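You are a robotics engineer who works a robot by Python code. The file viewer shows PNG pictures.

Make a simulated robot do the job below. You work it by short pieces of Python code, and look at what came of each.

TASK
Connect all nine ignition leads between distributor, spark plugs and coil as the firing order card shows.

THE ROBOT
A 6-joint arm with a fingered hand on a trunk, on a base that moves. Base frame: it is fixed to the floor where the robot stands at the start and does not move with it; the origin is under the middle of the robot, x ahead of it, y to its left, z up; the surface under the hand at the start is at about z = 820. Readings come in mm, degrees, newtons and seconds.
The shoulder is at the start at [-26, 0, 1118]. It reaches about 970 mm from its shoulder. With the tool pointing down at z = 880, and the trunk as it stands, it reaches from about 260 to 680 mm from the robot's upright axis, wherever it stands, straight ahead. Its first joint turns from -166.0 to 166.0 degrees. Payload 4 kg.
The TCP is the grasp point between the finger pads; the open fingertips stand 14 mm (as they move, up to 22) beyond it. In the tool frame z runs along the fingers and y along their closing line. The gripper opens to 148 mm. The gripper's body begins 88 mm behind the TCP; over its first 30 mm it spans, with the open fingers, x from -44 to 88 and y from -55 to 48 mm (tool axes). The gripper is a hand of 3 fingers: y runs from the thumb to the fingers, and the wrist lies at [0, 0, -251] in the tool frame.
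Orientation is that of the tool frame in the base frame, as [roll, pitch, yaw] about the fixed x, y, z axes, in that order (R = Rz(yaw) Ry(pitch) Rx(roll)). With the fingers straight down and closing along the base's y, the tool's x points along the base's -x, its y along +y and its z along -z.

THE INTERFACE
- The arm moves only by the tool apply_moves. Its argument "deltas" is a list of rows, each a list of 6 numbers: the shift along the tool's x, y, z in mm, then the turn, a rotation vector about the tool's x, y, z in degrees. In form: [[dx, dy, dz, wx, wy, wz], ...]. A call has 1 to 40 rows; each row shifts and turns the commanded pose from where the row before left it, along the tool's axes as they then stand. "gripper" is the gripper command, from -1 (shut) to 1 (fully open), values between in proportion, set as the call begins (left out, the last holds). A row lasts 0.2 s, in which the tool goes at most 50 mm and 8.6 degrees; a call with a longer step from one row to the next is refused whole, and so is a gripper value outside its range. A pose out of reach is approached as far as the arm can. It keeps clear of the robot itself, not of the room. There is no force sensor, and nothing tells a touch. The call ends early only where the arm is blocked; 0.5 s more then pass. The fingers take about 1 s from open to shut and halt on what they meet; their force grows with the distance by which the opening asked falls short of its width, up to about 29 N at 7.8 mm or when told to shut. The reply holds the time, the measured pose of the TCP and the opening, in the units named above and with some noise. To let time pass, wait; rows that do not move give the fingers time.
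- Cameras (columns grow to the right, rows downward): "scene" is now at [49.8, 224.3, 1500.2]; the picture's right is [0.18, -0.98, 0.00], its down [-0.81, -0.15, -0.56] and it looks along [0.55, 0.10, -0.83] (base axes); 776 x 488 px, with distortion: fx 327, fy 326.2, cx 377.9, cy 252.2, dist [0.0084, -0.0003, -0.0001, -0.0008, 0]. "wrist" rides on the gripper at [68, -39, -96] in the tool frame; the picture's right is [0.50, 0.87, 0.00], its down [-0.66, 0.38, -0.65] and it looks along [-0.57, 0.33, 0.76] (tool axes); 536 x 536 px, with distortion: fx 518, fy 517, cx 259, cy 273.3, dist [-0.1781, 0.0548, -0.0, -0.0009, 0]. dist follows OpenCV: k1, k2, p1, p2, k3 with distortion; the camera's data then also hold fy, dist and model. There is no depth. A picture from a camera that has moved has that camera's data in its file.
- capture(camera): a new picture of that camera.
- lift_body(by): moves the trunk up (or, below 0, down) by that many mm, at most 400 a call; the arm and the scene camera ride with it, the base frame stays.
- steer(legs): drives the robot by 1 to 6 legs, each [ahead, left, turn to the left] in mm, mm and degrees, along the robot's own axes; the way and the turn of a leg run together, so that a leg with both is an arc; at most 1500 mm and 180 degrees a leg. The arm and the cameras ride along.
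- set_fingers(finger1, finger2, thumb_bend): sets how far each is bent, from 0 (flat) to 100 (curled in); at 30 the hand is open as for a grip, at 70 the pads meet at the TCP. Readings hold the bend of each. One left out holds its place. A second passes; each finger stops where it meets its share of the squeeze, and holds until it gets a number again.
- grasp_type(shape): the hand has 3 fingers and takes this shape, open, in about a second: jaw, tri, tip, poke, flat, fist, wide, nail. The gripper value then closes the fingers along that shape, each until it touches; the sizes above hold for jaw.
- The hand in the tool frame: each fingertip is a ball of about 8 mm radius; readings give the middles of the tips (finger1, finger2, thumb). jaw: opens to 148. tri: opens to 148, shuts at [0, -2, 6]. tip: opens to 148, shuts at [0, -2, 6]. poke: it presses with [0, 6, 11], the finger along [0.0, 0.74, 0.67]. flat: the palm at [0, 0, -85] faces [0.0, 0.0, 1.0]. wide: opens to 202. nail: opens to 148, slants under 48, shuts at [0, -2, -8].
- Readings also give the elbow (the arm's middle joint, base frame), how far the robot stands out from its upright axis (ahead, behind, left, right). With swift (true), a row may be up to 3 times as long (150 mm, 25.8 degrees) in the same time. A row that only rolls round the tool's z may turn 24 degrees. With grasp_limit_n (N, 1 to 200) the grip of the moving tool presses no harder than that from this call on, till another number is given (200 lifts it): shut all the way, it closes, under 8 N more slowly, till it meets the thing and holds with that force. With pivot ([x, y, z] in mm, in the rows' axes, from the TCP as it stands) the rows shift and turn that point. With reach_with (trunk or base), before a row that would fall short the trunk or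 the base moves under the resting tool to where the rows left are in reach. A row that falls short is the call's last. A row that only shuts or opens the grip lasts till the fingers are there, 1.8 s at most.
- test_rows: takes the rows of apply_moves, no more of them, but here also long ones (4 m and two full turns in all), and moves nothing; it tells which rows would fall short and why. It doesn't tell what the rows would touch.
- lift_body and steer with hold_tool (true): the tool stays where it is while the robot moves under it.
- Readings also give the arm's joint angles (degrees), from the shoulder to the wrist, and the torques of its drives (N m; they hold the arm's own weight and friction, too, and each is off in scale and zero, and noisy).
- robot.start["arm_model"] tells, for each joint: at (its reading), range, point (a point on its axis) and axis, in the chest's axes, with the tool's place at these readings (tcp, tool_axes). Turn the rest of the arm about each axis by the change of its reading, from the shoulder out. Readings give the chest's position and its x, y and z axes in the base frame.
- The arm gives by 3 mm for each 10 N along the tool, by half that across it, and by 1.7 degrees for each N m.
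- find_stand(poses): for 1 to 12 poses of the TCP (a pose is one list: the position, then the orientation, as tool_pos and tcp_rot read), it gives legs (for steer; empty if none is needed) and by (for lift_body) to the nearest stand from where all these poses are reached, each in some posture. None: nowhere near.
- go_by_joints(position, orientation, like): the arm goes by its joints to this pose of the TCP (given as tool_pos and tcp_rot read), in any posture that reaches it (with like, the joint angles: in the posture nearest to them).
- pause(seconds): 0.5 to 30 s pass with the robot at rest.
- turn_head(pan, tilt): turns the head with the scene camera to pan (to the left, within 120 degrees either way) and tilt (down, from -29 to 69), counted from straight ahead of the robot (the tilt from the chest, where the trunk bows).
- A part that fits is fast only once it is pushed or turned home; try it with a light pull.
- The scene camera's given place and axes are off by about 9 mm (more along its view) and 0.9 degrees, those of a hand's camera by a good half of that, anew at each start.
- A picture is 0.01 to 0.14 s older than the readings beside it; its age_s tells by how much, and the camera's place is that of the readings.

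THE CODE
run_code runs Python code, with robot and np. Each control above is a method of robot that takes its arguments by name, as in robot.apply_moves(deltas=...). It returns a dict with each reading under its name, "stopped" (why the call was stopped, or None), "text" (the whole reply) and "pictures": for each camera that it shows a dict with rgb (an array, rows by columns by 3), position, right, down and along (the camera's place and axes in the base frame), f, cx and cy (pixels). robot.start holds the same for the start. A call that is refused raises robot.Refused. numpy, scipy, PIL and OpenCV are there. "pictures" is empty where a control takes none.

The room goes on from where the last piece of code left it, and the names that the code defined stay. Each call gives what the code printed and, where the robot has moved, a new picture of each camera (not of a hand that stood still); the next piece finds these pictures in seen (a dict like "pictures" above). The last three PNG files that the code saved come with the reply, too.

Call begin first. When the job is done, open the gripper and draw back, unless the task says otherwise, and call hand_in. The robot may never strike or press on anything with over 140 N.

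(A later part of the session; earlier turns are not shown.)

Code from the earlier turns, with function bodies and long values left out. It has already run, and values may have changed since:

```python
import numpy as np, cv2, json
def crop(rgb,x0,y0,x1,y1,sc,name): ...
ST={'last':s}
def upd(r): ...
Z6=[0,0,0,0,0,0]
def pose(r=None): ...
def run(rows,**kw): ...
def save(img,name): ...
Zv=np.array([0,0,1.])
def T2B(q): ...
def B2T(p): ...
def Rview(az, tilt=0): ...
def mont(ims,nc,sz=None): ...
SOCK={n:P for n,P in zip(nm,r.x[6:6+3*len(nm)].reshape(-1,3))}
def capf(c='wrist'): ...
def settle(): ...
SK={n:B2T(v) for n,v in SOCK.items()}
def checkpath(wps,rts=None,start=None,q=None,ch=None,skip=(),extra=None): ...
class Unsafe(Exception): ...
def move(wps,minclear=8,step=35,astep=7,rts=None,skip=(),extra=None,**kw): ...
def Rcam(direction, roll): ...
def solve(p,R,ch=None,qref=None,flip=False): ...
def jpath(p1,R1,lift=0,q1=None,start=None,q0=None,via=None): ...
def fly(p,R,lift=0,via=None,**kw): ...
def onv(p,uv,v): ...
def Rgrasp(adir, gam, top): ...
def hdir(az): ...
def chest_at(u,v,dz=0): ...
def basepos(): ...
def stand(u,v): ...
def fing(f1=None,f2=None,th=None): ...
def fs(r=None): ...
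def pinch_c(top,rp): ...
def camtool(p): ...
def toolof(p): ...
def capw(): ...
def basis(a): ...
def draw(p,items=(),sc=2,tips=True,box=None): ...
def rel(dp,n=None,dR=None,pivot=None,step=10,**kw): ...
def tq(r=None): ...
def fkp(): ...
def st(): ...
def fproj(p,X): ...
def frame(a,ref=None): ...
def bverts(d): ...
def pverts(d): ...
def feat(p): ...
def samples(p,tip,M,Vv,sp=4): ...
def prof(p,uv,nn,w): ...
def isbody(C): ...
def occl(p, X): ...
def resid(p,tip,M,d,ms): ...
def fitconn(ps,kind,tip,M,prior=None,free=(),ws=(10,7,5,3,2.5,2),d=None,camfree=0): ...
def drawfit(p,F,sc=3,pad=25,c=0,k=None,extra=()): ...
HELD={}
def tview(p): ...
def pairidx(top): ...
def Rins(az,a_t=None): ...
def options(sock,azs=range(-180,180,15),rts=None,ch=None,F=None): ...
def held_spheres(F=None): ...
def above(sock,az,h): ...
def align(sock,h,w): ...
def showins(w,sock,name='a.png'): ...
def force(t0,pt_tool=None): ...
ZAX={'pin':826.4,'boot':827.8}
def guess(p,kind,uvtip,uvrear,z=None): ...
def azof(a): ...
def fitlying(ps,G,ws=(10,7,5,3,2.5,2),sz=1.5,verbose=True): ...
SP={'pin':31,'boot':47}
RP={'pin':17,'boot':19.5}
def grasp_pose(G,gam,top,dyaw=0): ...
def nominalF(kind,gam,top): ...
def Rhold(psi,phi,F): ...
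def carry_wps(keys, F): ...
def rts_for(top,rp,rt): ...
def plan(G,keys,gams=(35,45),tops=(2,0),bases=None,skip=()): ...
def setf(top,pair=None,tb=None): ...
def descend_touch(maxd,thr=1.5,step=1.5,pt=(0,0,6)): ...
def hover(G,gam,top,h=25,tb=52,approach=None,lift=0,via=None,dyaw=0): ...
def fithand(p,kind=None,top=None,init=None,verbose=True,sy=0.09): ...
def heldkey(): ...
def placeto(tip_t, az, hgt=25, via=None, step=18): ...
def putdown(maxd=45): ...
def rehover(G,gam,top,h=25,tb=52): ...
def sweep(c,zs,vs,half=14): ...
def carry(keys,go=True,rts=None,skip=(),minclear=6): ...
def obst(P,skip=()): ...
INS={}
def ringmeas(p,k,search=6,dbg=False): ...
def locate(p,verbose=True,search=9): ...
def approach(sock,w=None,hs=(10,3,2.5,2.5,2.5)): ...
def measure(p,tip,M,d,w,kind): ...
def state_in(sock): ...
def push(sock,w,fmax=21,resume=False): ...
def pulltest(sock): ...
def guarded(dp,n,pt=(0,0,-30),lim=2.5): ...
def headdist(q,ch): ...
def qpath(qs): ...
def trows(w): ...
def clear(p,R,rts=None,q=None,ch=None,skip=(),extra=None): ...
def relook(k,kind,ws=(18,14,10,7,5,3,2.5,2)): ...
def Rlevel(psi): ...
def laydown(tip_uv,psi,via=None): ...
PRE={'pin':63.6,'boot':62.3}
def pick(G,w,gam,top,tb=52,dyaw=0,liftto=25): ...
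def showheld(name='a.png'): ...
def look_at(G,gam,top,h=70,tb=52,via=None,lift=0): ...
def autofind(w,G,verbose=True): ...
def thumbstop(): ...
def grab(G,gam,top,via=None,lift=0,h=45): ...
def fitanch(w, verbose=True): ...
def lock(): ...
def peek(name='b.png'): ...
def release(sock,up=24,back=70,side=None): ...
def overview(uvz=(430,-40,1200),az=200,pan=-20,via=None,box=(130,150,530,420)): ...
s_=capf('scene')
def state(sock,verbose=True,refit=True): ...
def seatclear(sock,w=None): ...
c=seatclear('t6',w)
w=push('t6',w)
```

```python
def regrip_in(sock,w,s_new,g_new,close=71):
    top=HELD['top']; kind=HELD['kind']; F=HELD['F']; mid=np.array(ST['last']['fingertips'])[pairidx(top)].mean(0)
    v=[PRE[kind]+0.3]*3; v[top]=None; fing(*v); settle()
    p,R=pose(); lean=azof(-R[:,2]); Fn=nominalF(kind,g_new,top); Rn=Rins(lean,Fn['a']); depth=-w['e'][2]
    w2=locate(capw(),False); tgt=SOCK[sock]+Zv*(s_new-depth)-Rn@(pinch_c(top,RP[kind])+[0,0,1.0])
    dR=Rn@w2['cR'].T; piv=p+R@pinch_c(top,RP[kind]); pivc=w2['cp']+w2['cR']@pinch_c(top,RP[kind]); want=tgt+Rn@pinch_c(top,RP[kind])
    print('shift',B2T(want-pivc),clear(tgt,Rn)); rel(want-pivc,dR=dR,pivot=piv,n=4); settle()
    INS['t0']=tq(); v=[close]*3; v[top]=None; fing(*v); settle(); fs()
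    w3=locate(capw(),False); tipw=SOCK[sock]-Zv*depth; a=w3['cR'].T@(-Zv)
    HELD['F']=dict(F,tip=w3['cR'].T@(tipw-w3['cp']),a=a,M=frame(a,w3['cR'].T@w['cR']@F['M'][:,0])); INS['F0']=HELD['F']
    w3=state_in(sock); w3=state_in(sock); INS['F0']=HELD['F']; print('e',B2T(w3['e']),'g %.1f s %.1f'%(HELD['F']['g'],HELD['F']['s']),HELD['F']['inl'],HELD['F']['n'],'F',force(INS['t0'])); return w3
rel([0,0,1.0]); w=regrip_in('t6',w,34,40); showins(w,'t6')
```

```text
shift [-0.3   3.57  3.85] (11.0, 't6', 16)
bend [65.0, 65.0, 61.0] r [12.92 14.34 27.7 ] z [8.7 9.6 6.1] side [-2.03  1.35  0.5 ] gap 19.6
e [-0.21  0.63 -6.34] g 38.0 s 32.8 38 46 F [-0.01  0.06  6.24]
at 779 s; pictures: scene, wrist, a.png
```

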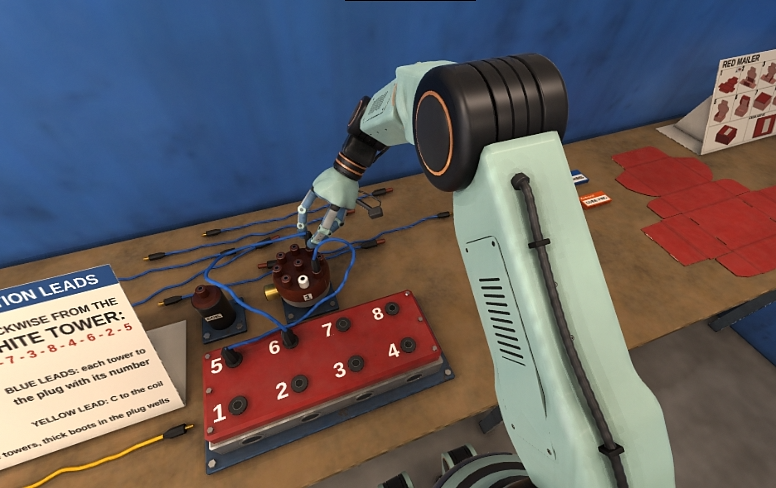

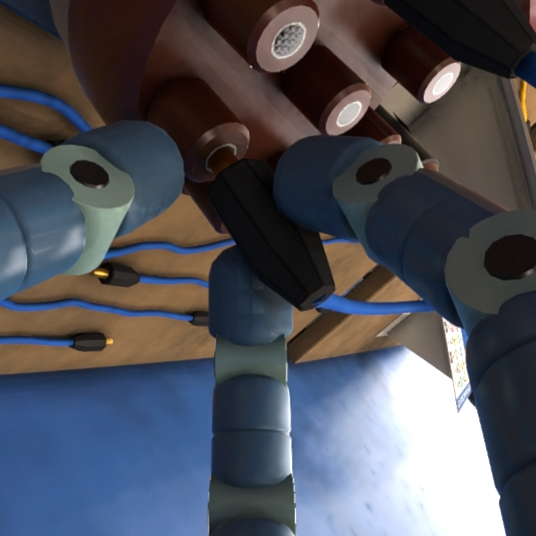

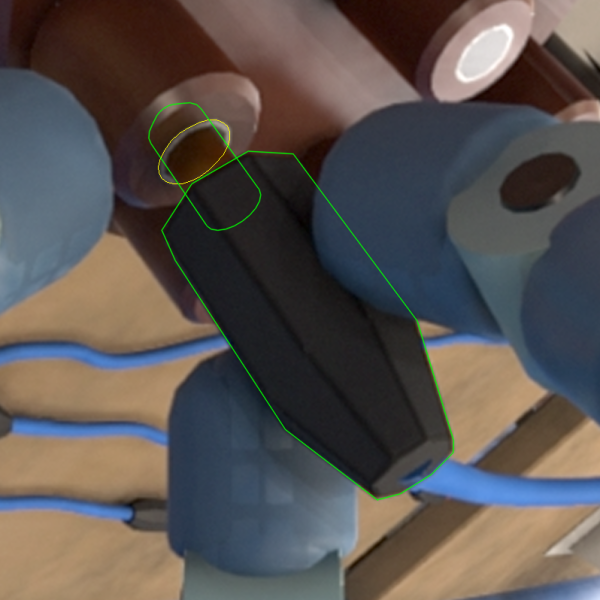

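```python
w=push('t6',w,resume=True)
```

```text
HOME
8.4:5.2N(0.5) 8.4:8.3N(0.5) 9.3:9.4N(0.4) 10.5:10.4N(0.4) 10.7:11.7N(0.1) 14.8:9.8N(0.4) 15.6:10.1N(0.5) 15.0:12.5N(1.2)
F [-0.8   0.83 12.47] e [  0.28  -0.02 -14.98] g 38.8 s 32.6 39 45 rings 0
bend [65.0, 64.0, 61.0] r [15.03 15.79 27.7 ] z [8.2 8.3 6.1] side [ 0.44 -0.35  0.5 ] gap 21.5
at 787 s; pictures: scene, wrist, b.png
```

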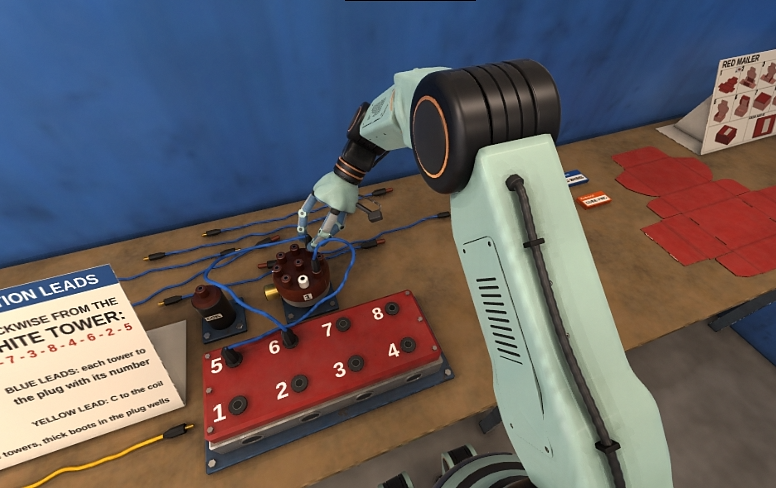

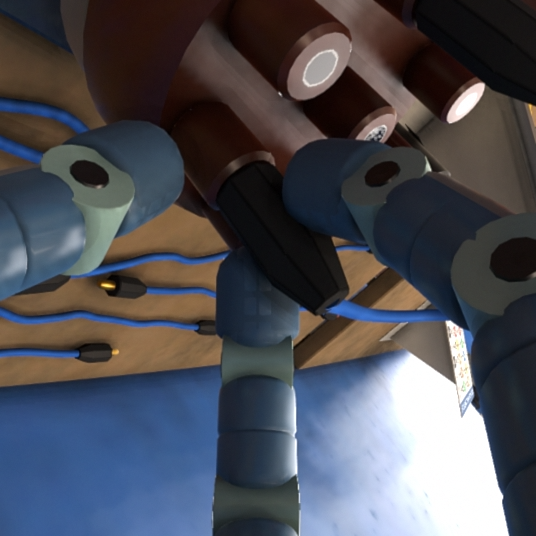

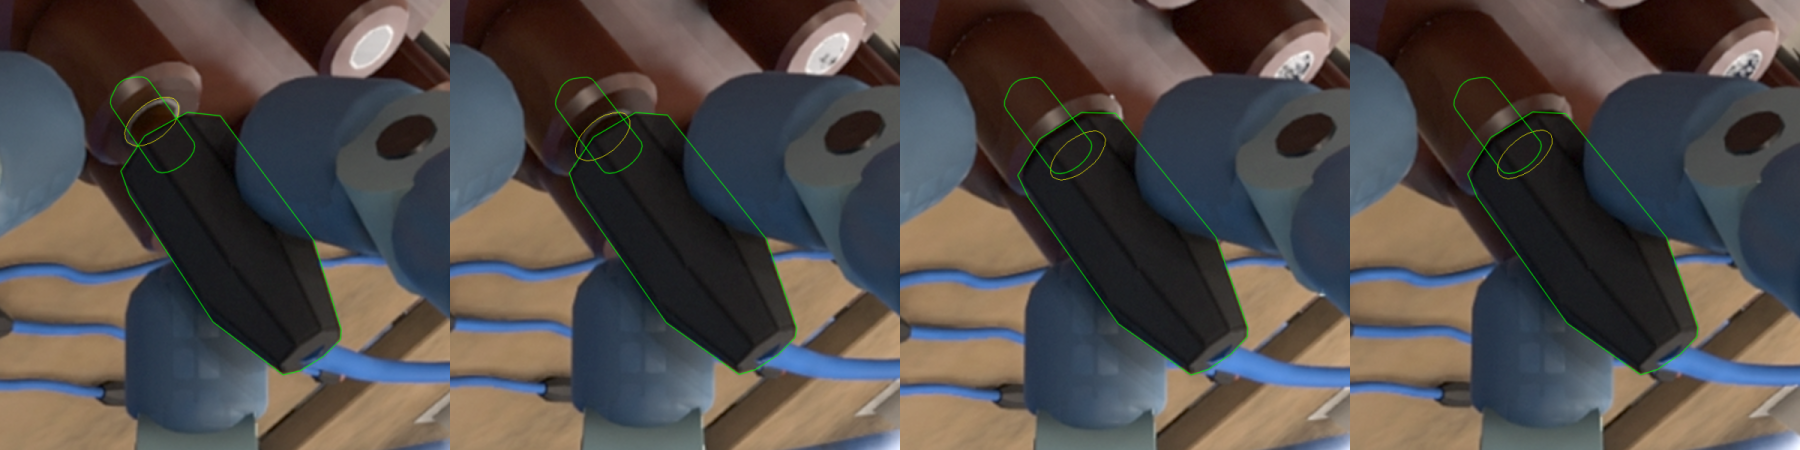

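```python
ok=pulltest('t6')
if ok:
    print(release('t6',back=70)); rel([0,0,70],step=20)
    sc_,w=overview(uvz=(470,60,1200),az=180)
```

```text
pull 14.2:6.8N 15.1:1.4N 15.1:-0.7N 15.0:-2.3N 15.3:-5.2N holds | now 18.9:4.2N
True
at 814 s; pictures: scene, wrist, a.png
```

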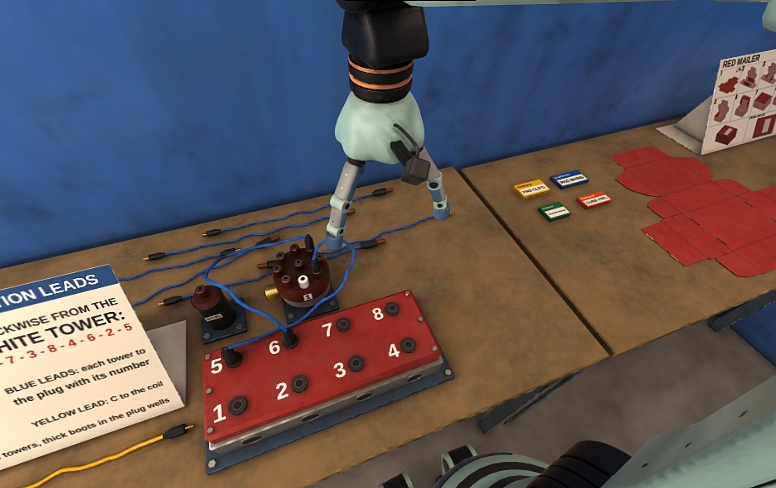

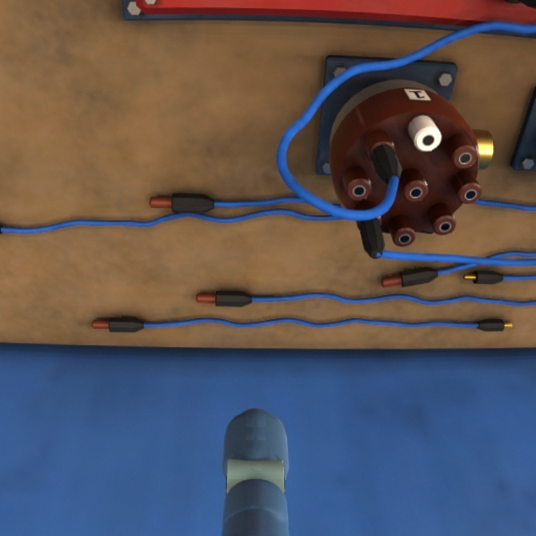

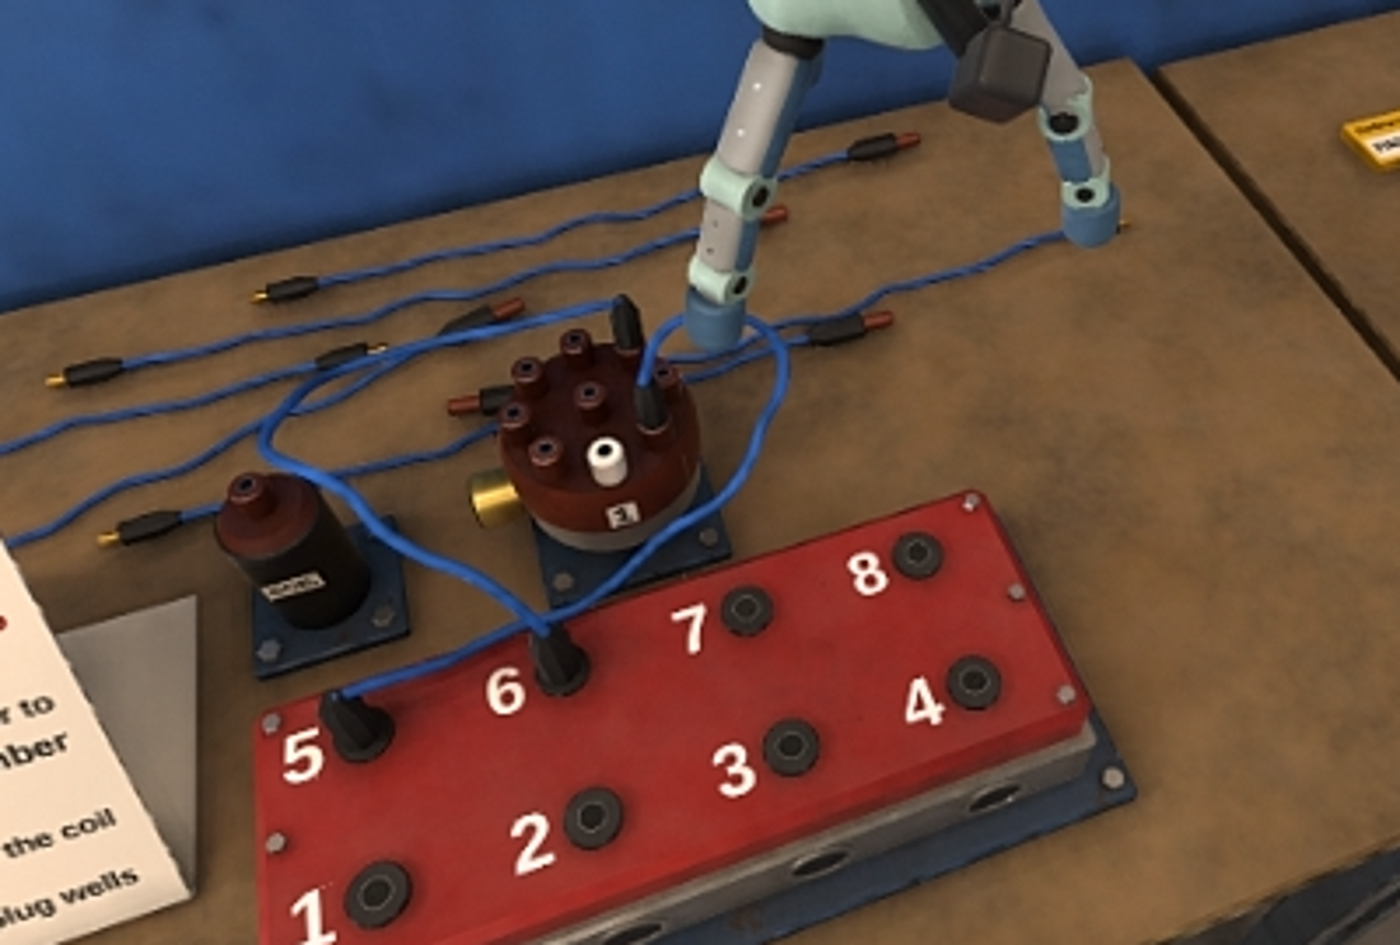

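```python
def squeeze(b=72):
    v=[b]*3; v[HELD['top']]=None; fing(*v); settle(); w=capw(); HELD['F']=fithand(w,init=HELD['F']); fs(); return w
SP['pin']=32.5
G5=dict(kind='pin',tip=T2B([733.3,-278,826.5]),a=hdir(-95.6),z=ZAX['pin'])
w=grab(G5,35,2,via=[T2B([600,-130,1180])]); w=squeeze(); showheld('b.png')
```

```text
pin tip [ 734.27 -278.5   825.61] az -95.1 pitch -1.2 roll -1 n 103 99 rms 0.31
pin tip [ 733.63 -277.31  825.34] az -95.0 pitch -1.0 roll 1 n 81 79 rms 0.26
pre [20.85 22.08] touch after 7.0 [0.66 0.12 2.44] [20.85 20.34]
Fz 0.4 bend [68.0, 63.0, 52.0] r [10.25 19.44 40.9 ] z [8.2 8.3 6.7] side [-2.45  2.33 -0.6 ] gap 31.0
in hand: tip [ -6.12 -11.64  37.41] gam 35.1 yaw -4.1 s 34.6 off [0.19 2.16] n 83 80 rms 0.34
bend [68.0, 63.0, 52.0] r [11.  20.1 40.9] z [7.9 8.  6.7] side [-1.15  1.79 -0.6 ] gap 31.1
(array([ 736.99, -280.29,  852.39]), -90.92112399987111, -0.02038762768375036)
in hand: tip [ -0.05 -13.85  36.18] gam 36.9 yaw 1.3 s 33.6 off [0.34 1.6 ] n 86 83 rms 0.33
bend [67.0, 65.0, 52.0] r [12.86 16.23 40.9 ] z [8.2 8.5 6.7] side [-2.92  2.09 -0.6 ] gap 31.8
at 844 s; pictures: scene, wrist, a.png, b.png
```

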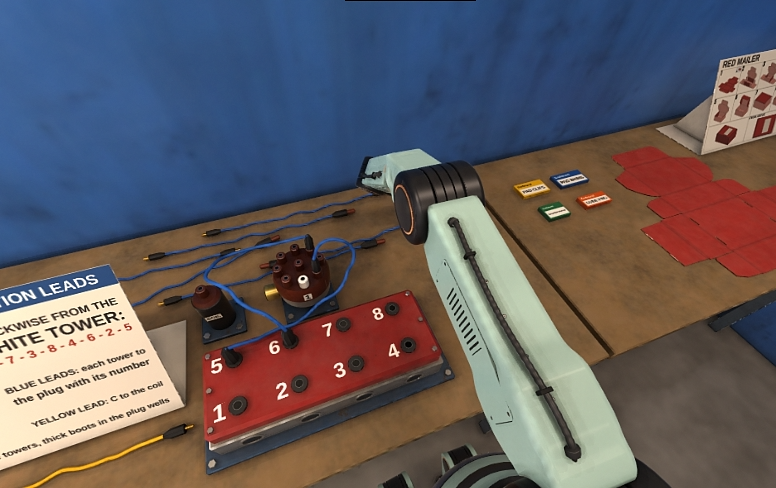

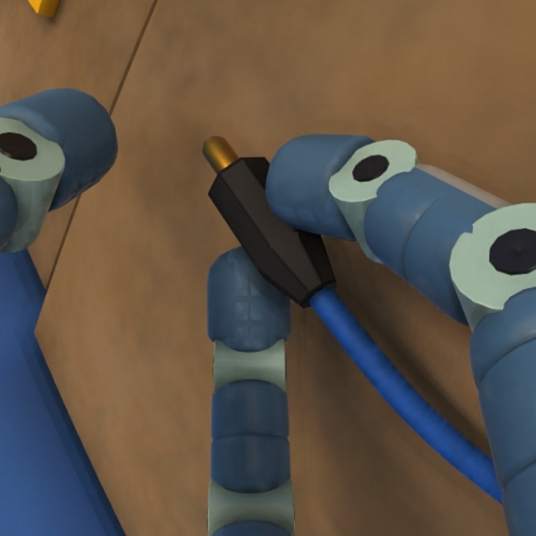

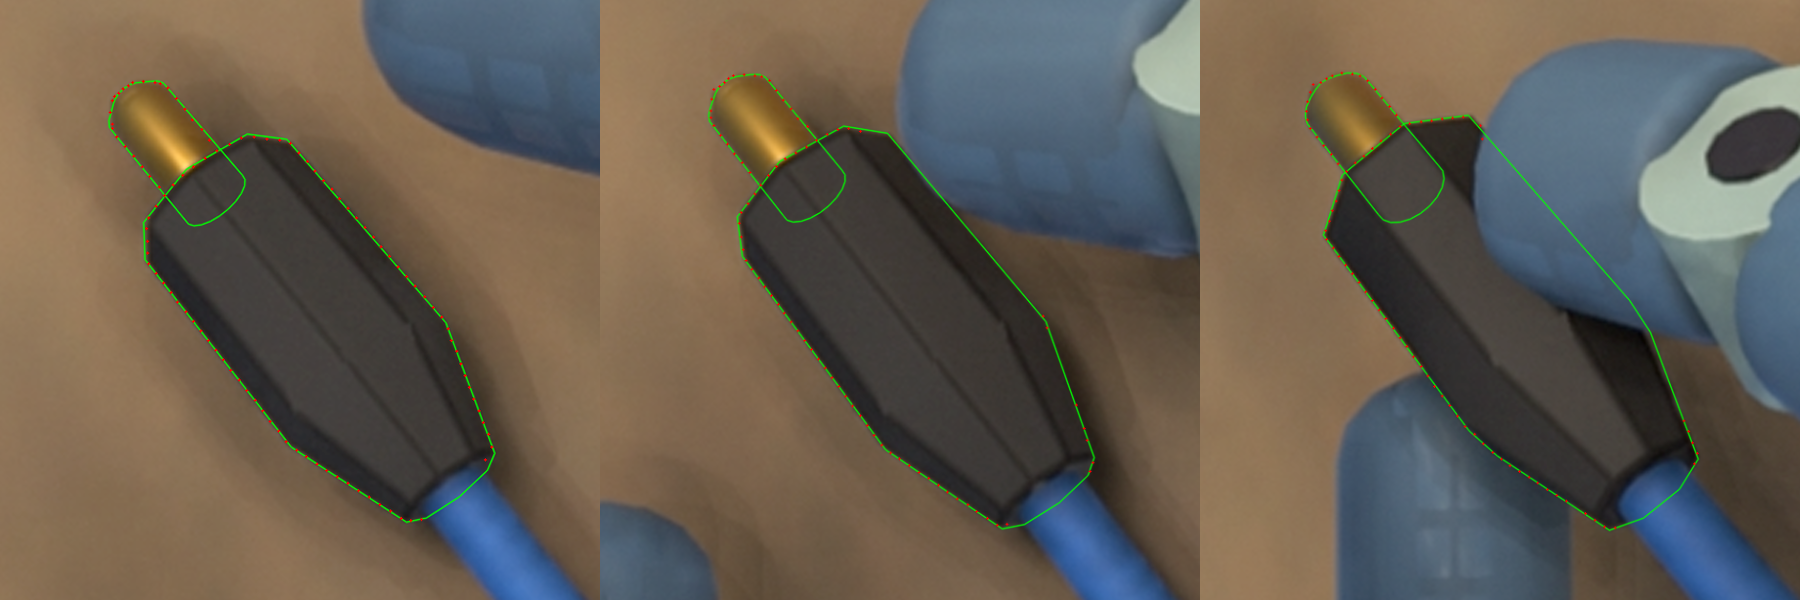

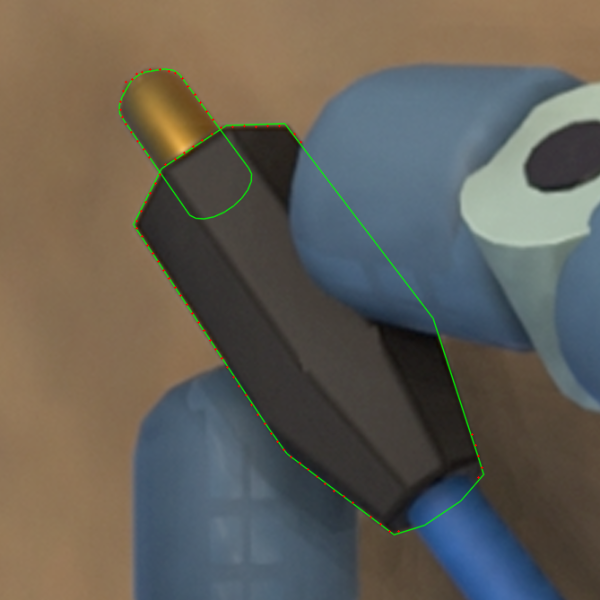

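```python
setf(2,None,64.5)
carry([([735,-330,930],-92,5),([700,-480,980],-100,8),([540,-510,990],-125,10)])
w=capw(); HELD['F']=fithand(w,init=HELD['F'])
upd(robot.turn_head(pan=-28,tilt=52)); s_=capf('scene'); crop(s_['rgb'],130,150,580,420,3,'a.png')
```

```text
{'ok': True, 'qm': 35.9, 'clear': (33.4, 'table', 46), 'q': array([ 31.85,  49.52,  57.13, -40.5 ,  74.33, -74.34]), 'dq': np.float64(2.5)}
every row is in reach
fingertips at the last pose, as now bent (base frame): [[644.0, -337.0, 1000.0], [671.0, -346.0, 998.0], [651.0, -356.0, 1017.0]]
in hand: tip [ -1.95 -15.4   34.46] gam 39.2 yaw -3.1 s 33.6 off [0.57 1.2 ] n 64 60 rms 0.42
at 851 s; pictures: scene, wrist, a.png
```

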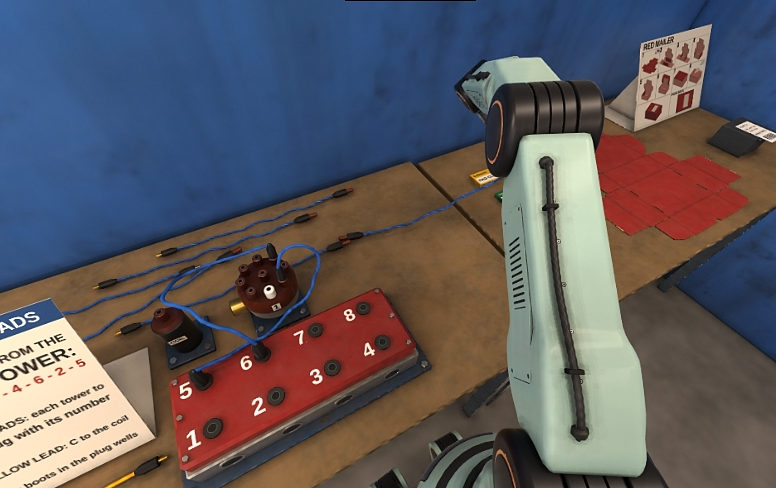

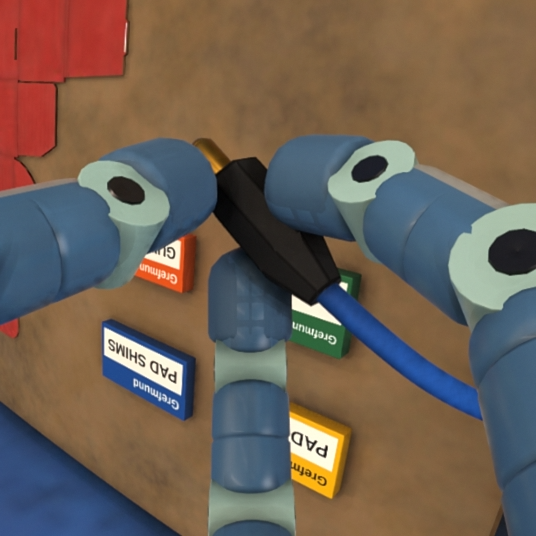

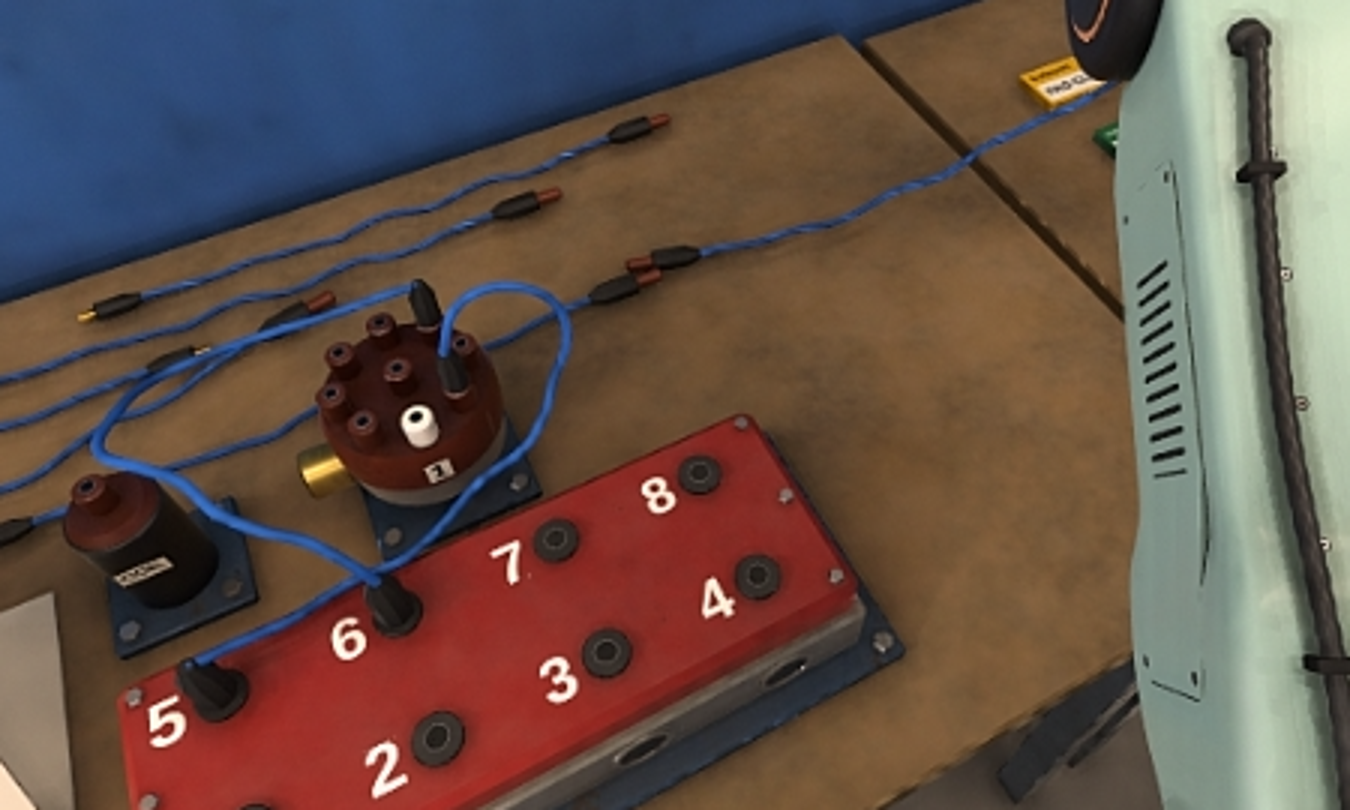

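```python
def sview(box=(130,100,580,420),sc=3,name='a.png'):
    s_=capf('scene'); crop(s_['rgb'],*box,sc,name); return s_
carry([([470,-480,1130],-135,10),([480,-340,1290],-160,5),([490,-280,1310],-190,5)]); robot.pause(seconds=2)
w=capw(); HELD['F']=fithand(w,init=HELD['F']); s_=sview()
```

```text
{'ok': False, 'qm': -48.0, 'clear': (177.5, 'table', 45), 'q': array([ 29.89,  56.62,  -5.66, -18.21, 163.03, -28.56]), 'dq': np.float64(13.8)}
would fall short: row 4, 5, 6, 7 (row 4: joint 5 at its end (1 is at the shoulder); short by 41.0 mm and 5.0 degrees; no clear posture reaches the last pose from here; it does with the base 450.0 mm ahead and 0.0 to the left; with reach_with the robot looks for a place from which the rows are in rea
Traceback (most recent call last):
  File "code94", line 4, in <module>
    carry([([470,-480,1130],-135,10),([480,-340,1290],-160,5),([490,-280,1310],-190,5)]); robot.pause(seconds=2)
    ~~~~~^^^^^^^^^^^^^^^^^^^^^^^^^^^^^^^^^^^^^^^^^^^^^^^^^^^^^^^^^^^^^^^^^^^^^^^^^^^^^^^
  File "code48", line 22, in carry
    if go: move(w2,step=25,astep=7,extra=held_spheres(),rts=rts,skip=skip,minclear=minclear); settle()
           ~~~~^^^^^^^^^^^^^^^^^^^^^^^^^^^^^^^^^^^^^^^^^^^^^^^^^^^^^^^^^^^^^^^^^^^^^^^^^^^^^
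  File "code19", line 68, in move
    if not c['ok'] or c['clear'][0]<minclear: raise Unsafe(str(c))
                                              ^^^^^^^^^^^^^^^^^^^^
Unsafe: {'ok': False, 'qm': -48.0, 'clear': (177.5, 'table', 45), 'q': array([ 29.89,  56.62,  -5.66, -18.21, 163.03, -28.56]), 'dq': np.float64(13.8)}
at 851 s; pictures: scene, wrist
```

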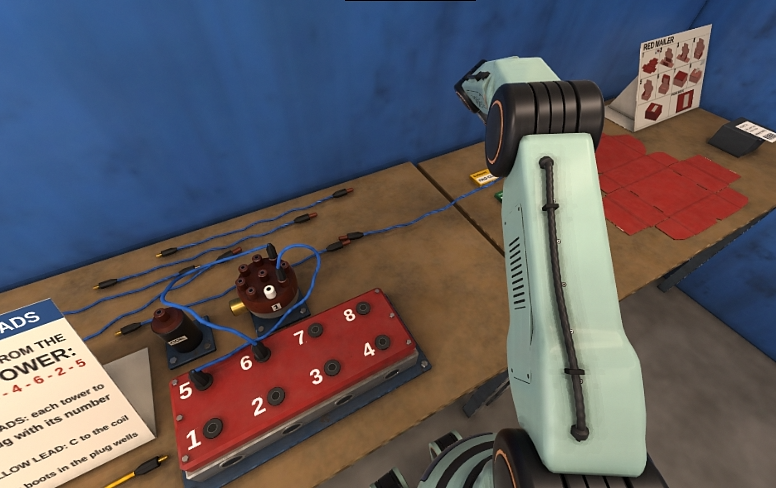

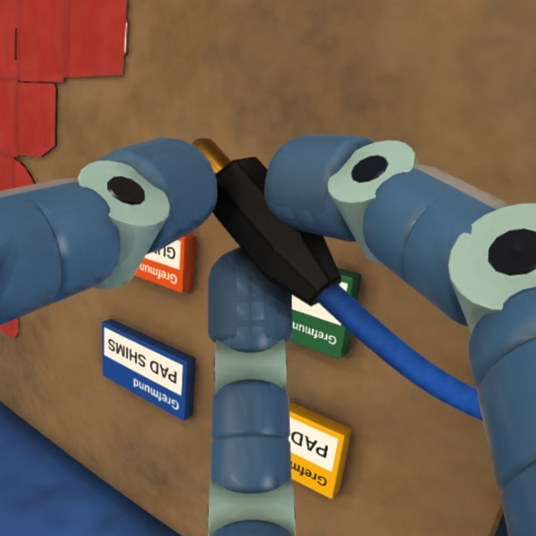

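```python
carry([([540,-480,1130],-100,5),([570,-350,1280],-50,0),([580,-280,1300],0,0)]); robot.pause(seconds=2)
w=capw(); HELD['F']=fithand(w,init=HELD['F']); s_=sview()
```

```text
{'ok': False, 'qm': -76.5, 'clear': (35.6, 'head', -1), 'q': array([  53.34,   -5.27,  100.27,   55.37,   56.13, -248.48]), 'dq': np.float64(15.8)}
would fall short: row 5, 6, 7 (row 5: joint 6 at its end (1 is at the shoulder); short by 5.0 mm and 4.0 degrees; another posture of the arm reaches the last pose; with reach_with the robot looks for a place from which the rows are in reach)
fingertips at the last pose, as now bent (base frame): [[5
Traceback (most recent call last):
  File "code95", line 2, in <module>
    carry([([540,-480,1130],-100,5),([570,-350,1280],-50,0),([580,-280,1300],0,0)]); robot.pause(seconds=2)
    ~~~~~^^^^^^^^^^^^^^^^^^^^^^^^^^^^^^^^^^^^^^^^^^^^^^^^^^^^^^^^^^^^^^^^^^^^^^^^^^
  File "code48", line 22, in carry
    if go: move(w2,step=25,astep=7,extra=held_spheres(),rts=rts,skip=skip,minclear=minclear); settle()
           ~~~~^^^^^^^^^^^^^^^^^^^^^^^^^^^^^^^^^^^^^^^^^^^^^^^^^^^^^^^^^^^^^^^^^^^^^^^^^^^^^
  File "code19", line 68, in move
    if not c['ok'] or c['clear'][0]<minclear: raise Unsafe(str(c))
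                                              ^^^^^^^^^^^^^^^^^^^^
Unsafe: {'ok': False, 'qm': -76.5, 'clear': (35.6, 'head', -1), 'q': array([  53.34,   -5.27,  100.27,   55.37,   56.13, -248.48]), 'dq': np.float64(15.8)}
at 851 s; pictures: scene, wrist
```

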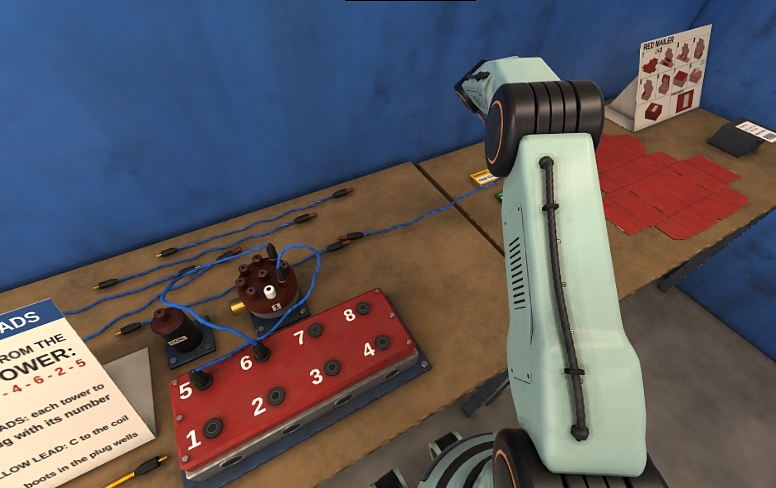

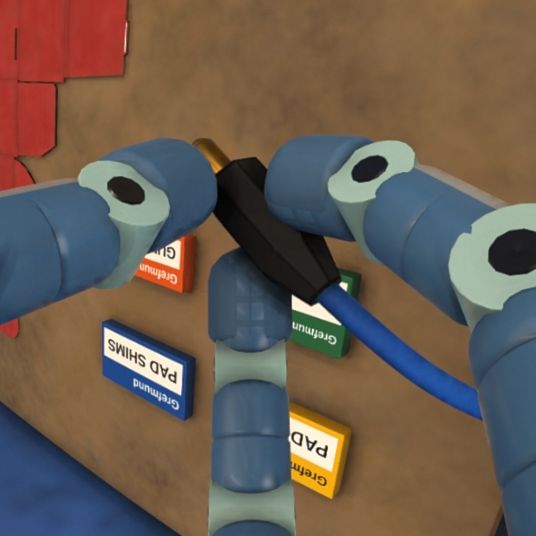

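```python
carry([([320,-490,1000],-150,10),([260,-330,1000],-180,20),([300,-100,1030],-205,35),([400,90,1070],-220,45)])
w=capw(); HELD['F']=fithand(w,init=HELD['F']); s_=sview(); fs()
```

```text
{'ok': True, 'qm': 17.2, 'clear': (48.6, 'head', -1), 'q': array([-11.03,  -8.41, 120.55,   3.26,  63.58,  54.7 ]), 'dq': np.float64(2.9)}
every row is in reach
fingertips at the last pose, as now bent (base frame): [[394.0, 180.0, 1096.0], [383.0, 154.0, 1095.0], [369.0, 181.0, 1100.0]]
in hand: tip [ -3.98 -22.75  25.85] gam 62.5 yaw -5.6 s 33.8 off [0.16 2.93] n 42 37 rms 0.60
bend [67.0, 64.0, 65.0] r [11.83 16.62 19.8 ] z [6.3 9.2 7.5] side [-2.91  0.01  0.3 ] gap 10.7
at 864 s; pictures: scene, wrist, a.png
```

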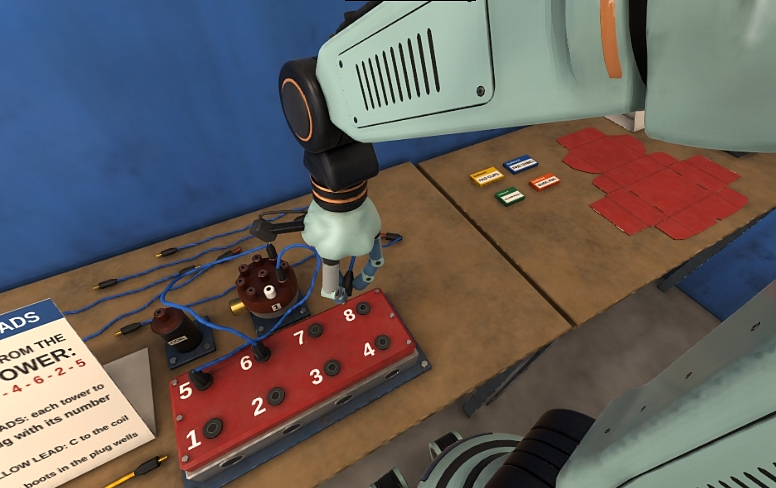

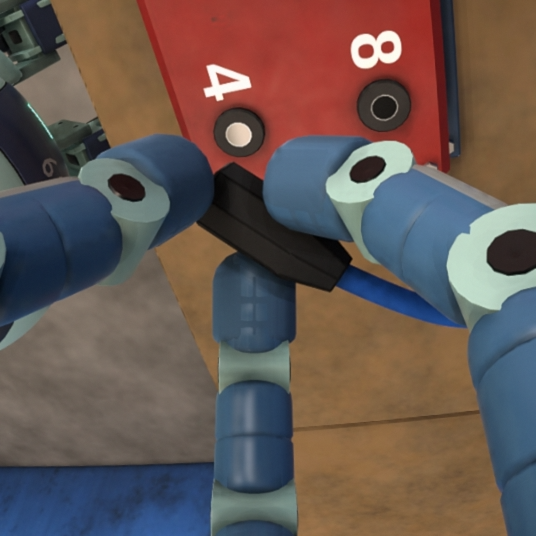

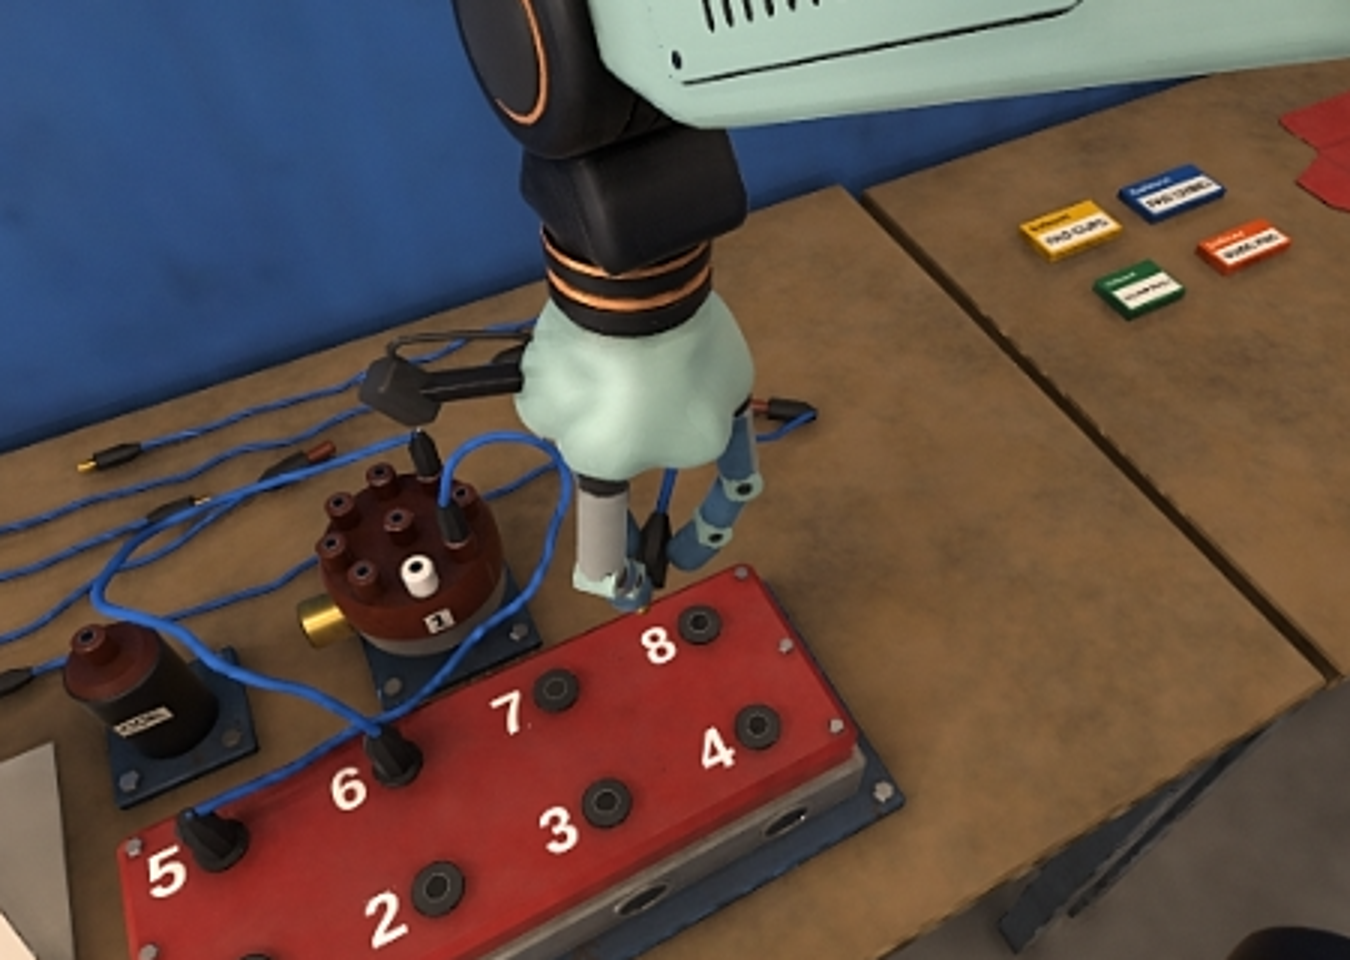

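```python
ims=[]
for b in [66,67.3,68.5,69.5]:
    fing(th=b); settle(); w=capw(); HELD['g']=HELD['F']['g']-4; F=fithand(w,init=HELD['F']); fs(); ims.append(drawfit(F['q'],F,k=0)); HELD['F']=F
save(mont(ims,4,(450,450)),'a.png')
```

```text
in hand: tip [ -7.03 -19.68  25.88] gam 62.4 yaw -9.8 s 32.9 off [0.17 3.13] n 40 37 rms 0.48
bend [67.0, 63.0, 67.0] r [11.75 19.3  10.5 ] z [6.8 9.5 3.9] side [-2.05 -2.02 -0.3 ] gap 3.6
in hand: tip [-12.5  -21.42  26.33] gam 62.8 yaw -16.8 s 36.1 off [0.09 2.83] n 16 15 rms 0.56
bend [68.0, 62.0, 67.0] r [10.28 19.33  8.  ] z [6.4 9.6 1.9] side [-1.2  -3.27  0.4 ] gap 1.3
in hand: tip [1.04 9.98 9.29] gam 83.2 yaw -16.4 s -4.4 off [0.4  2.69] n 18 17 rms 0.49
bend [69.0, 64.0, 68.0] r [11.19 15.59 15.7 ] z [6.  8.3 8.8] side [-3.23 -0.81 -0.1 ] gap 7.4
in hand: tip [ 0.2   1.16 20.69] gam 5.0 yaw 6.0 s 16.2 off [-0.01 -2.68] n 32 23 rms 0.89
bend [71.0, 69.0, 69.0] r [6.76 9.91 9.8 ] z [4.1 5.5 6.4] side [-0.09 -2.36 -0.8 ] gap 0.3
at 878 s; pictures: scene, wrist, a.png
```

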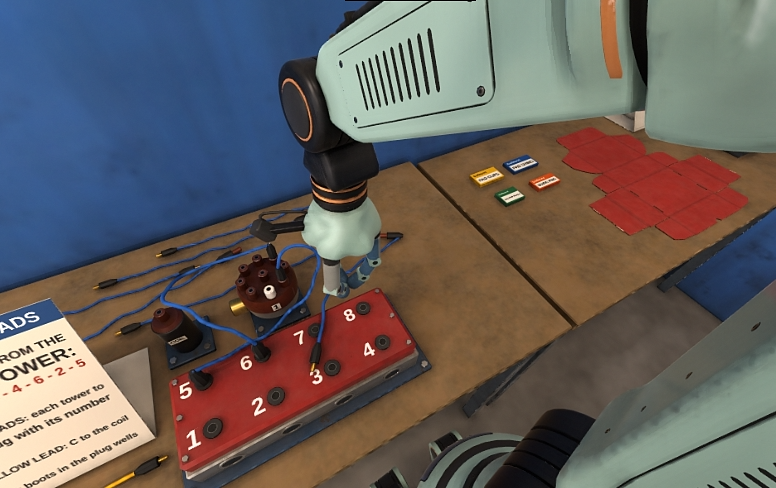

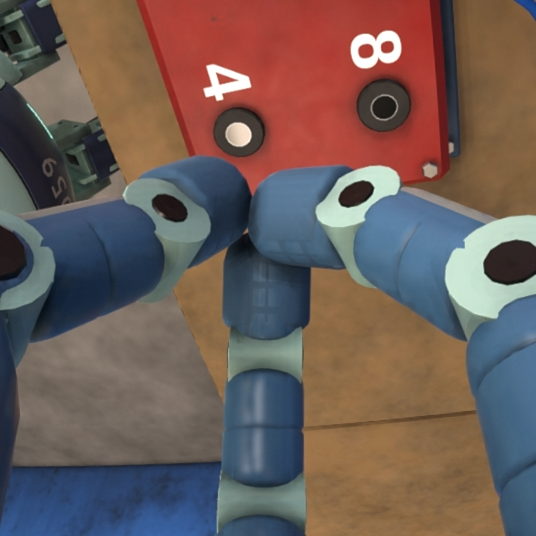

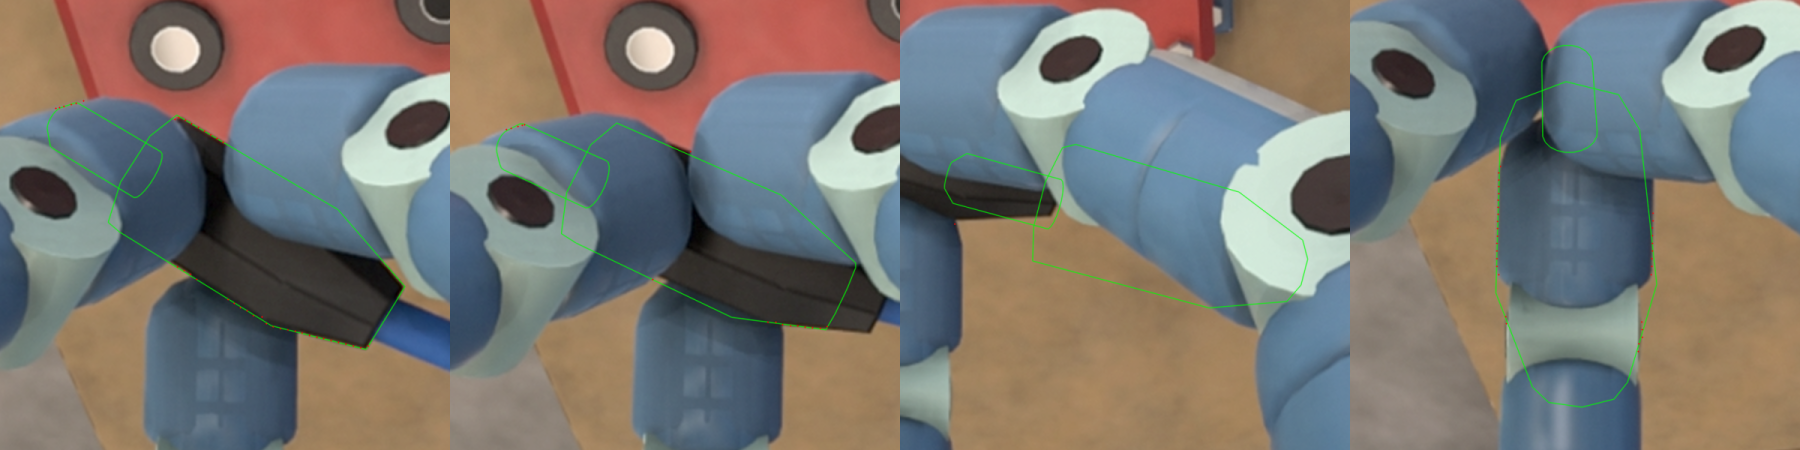

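```python
HELD.pop('F'); upd(robot.grasp_type(shape='jaw')); run([Z6]*2,gripper=1)
fly(T2B([380,40,1130]),Rview(200,12)); settle(); w=capw(); s_=sview(); save(draw(w,tips=False),'b.png')
```

```text
at 885 s; pictures: scene, wrist, a.png, b.png
```

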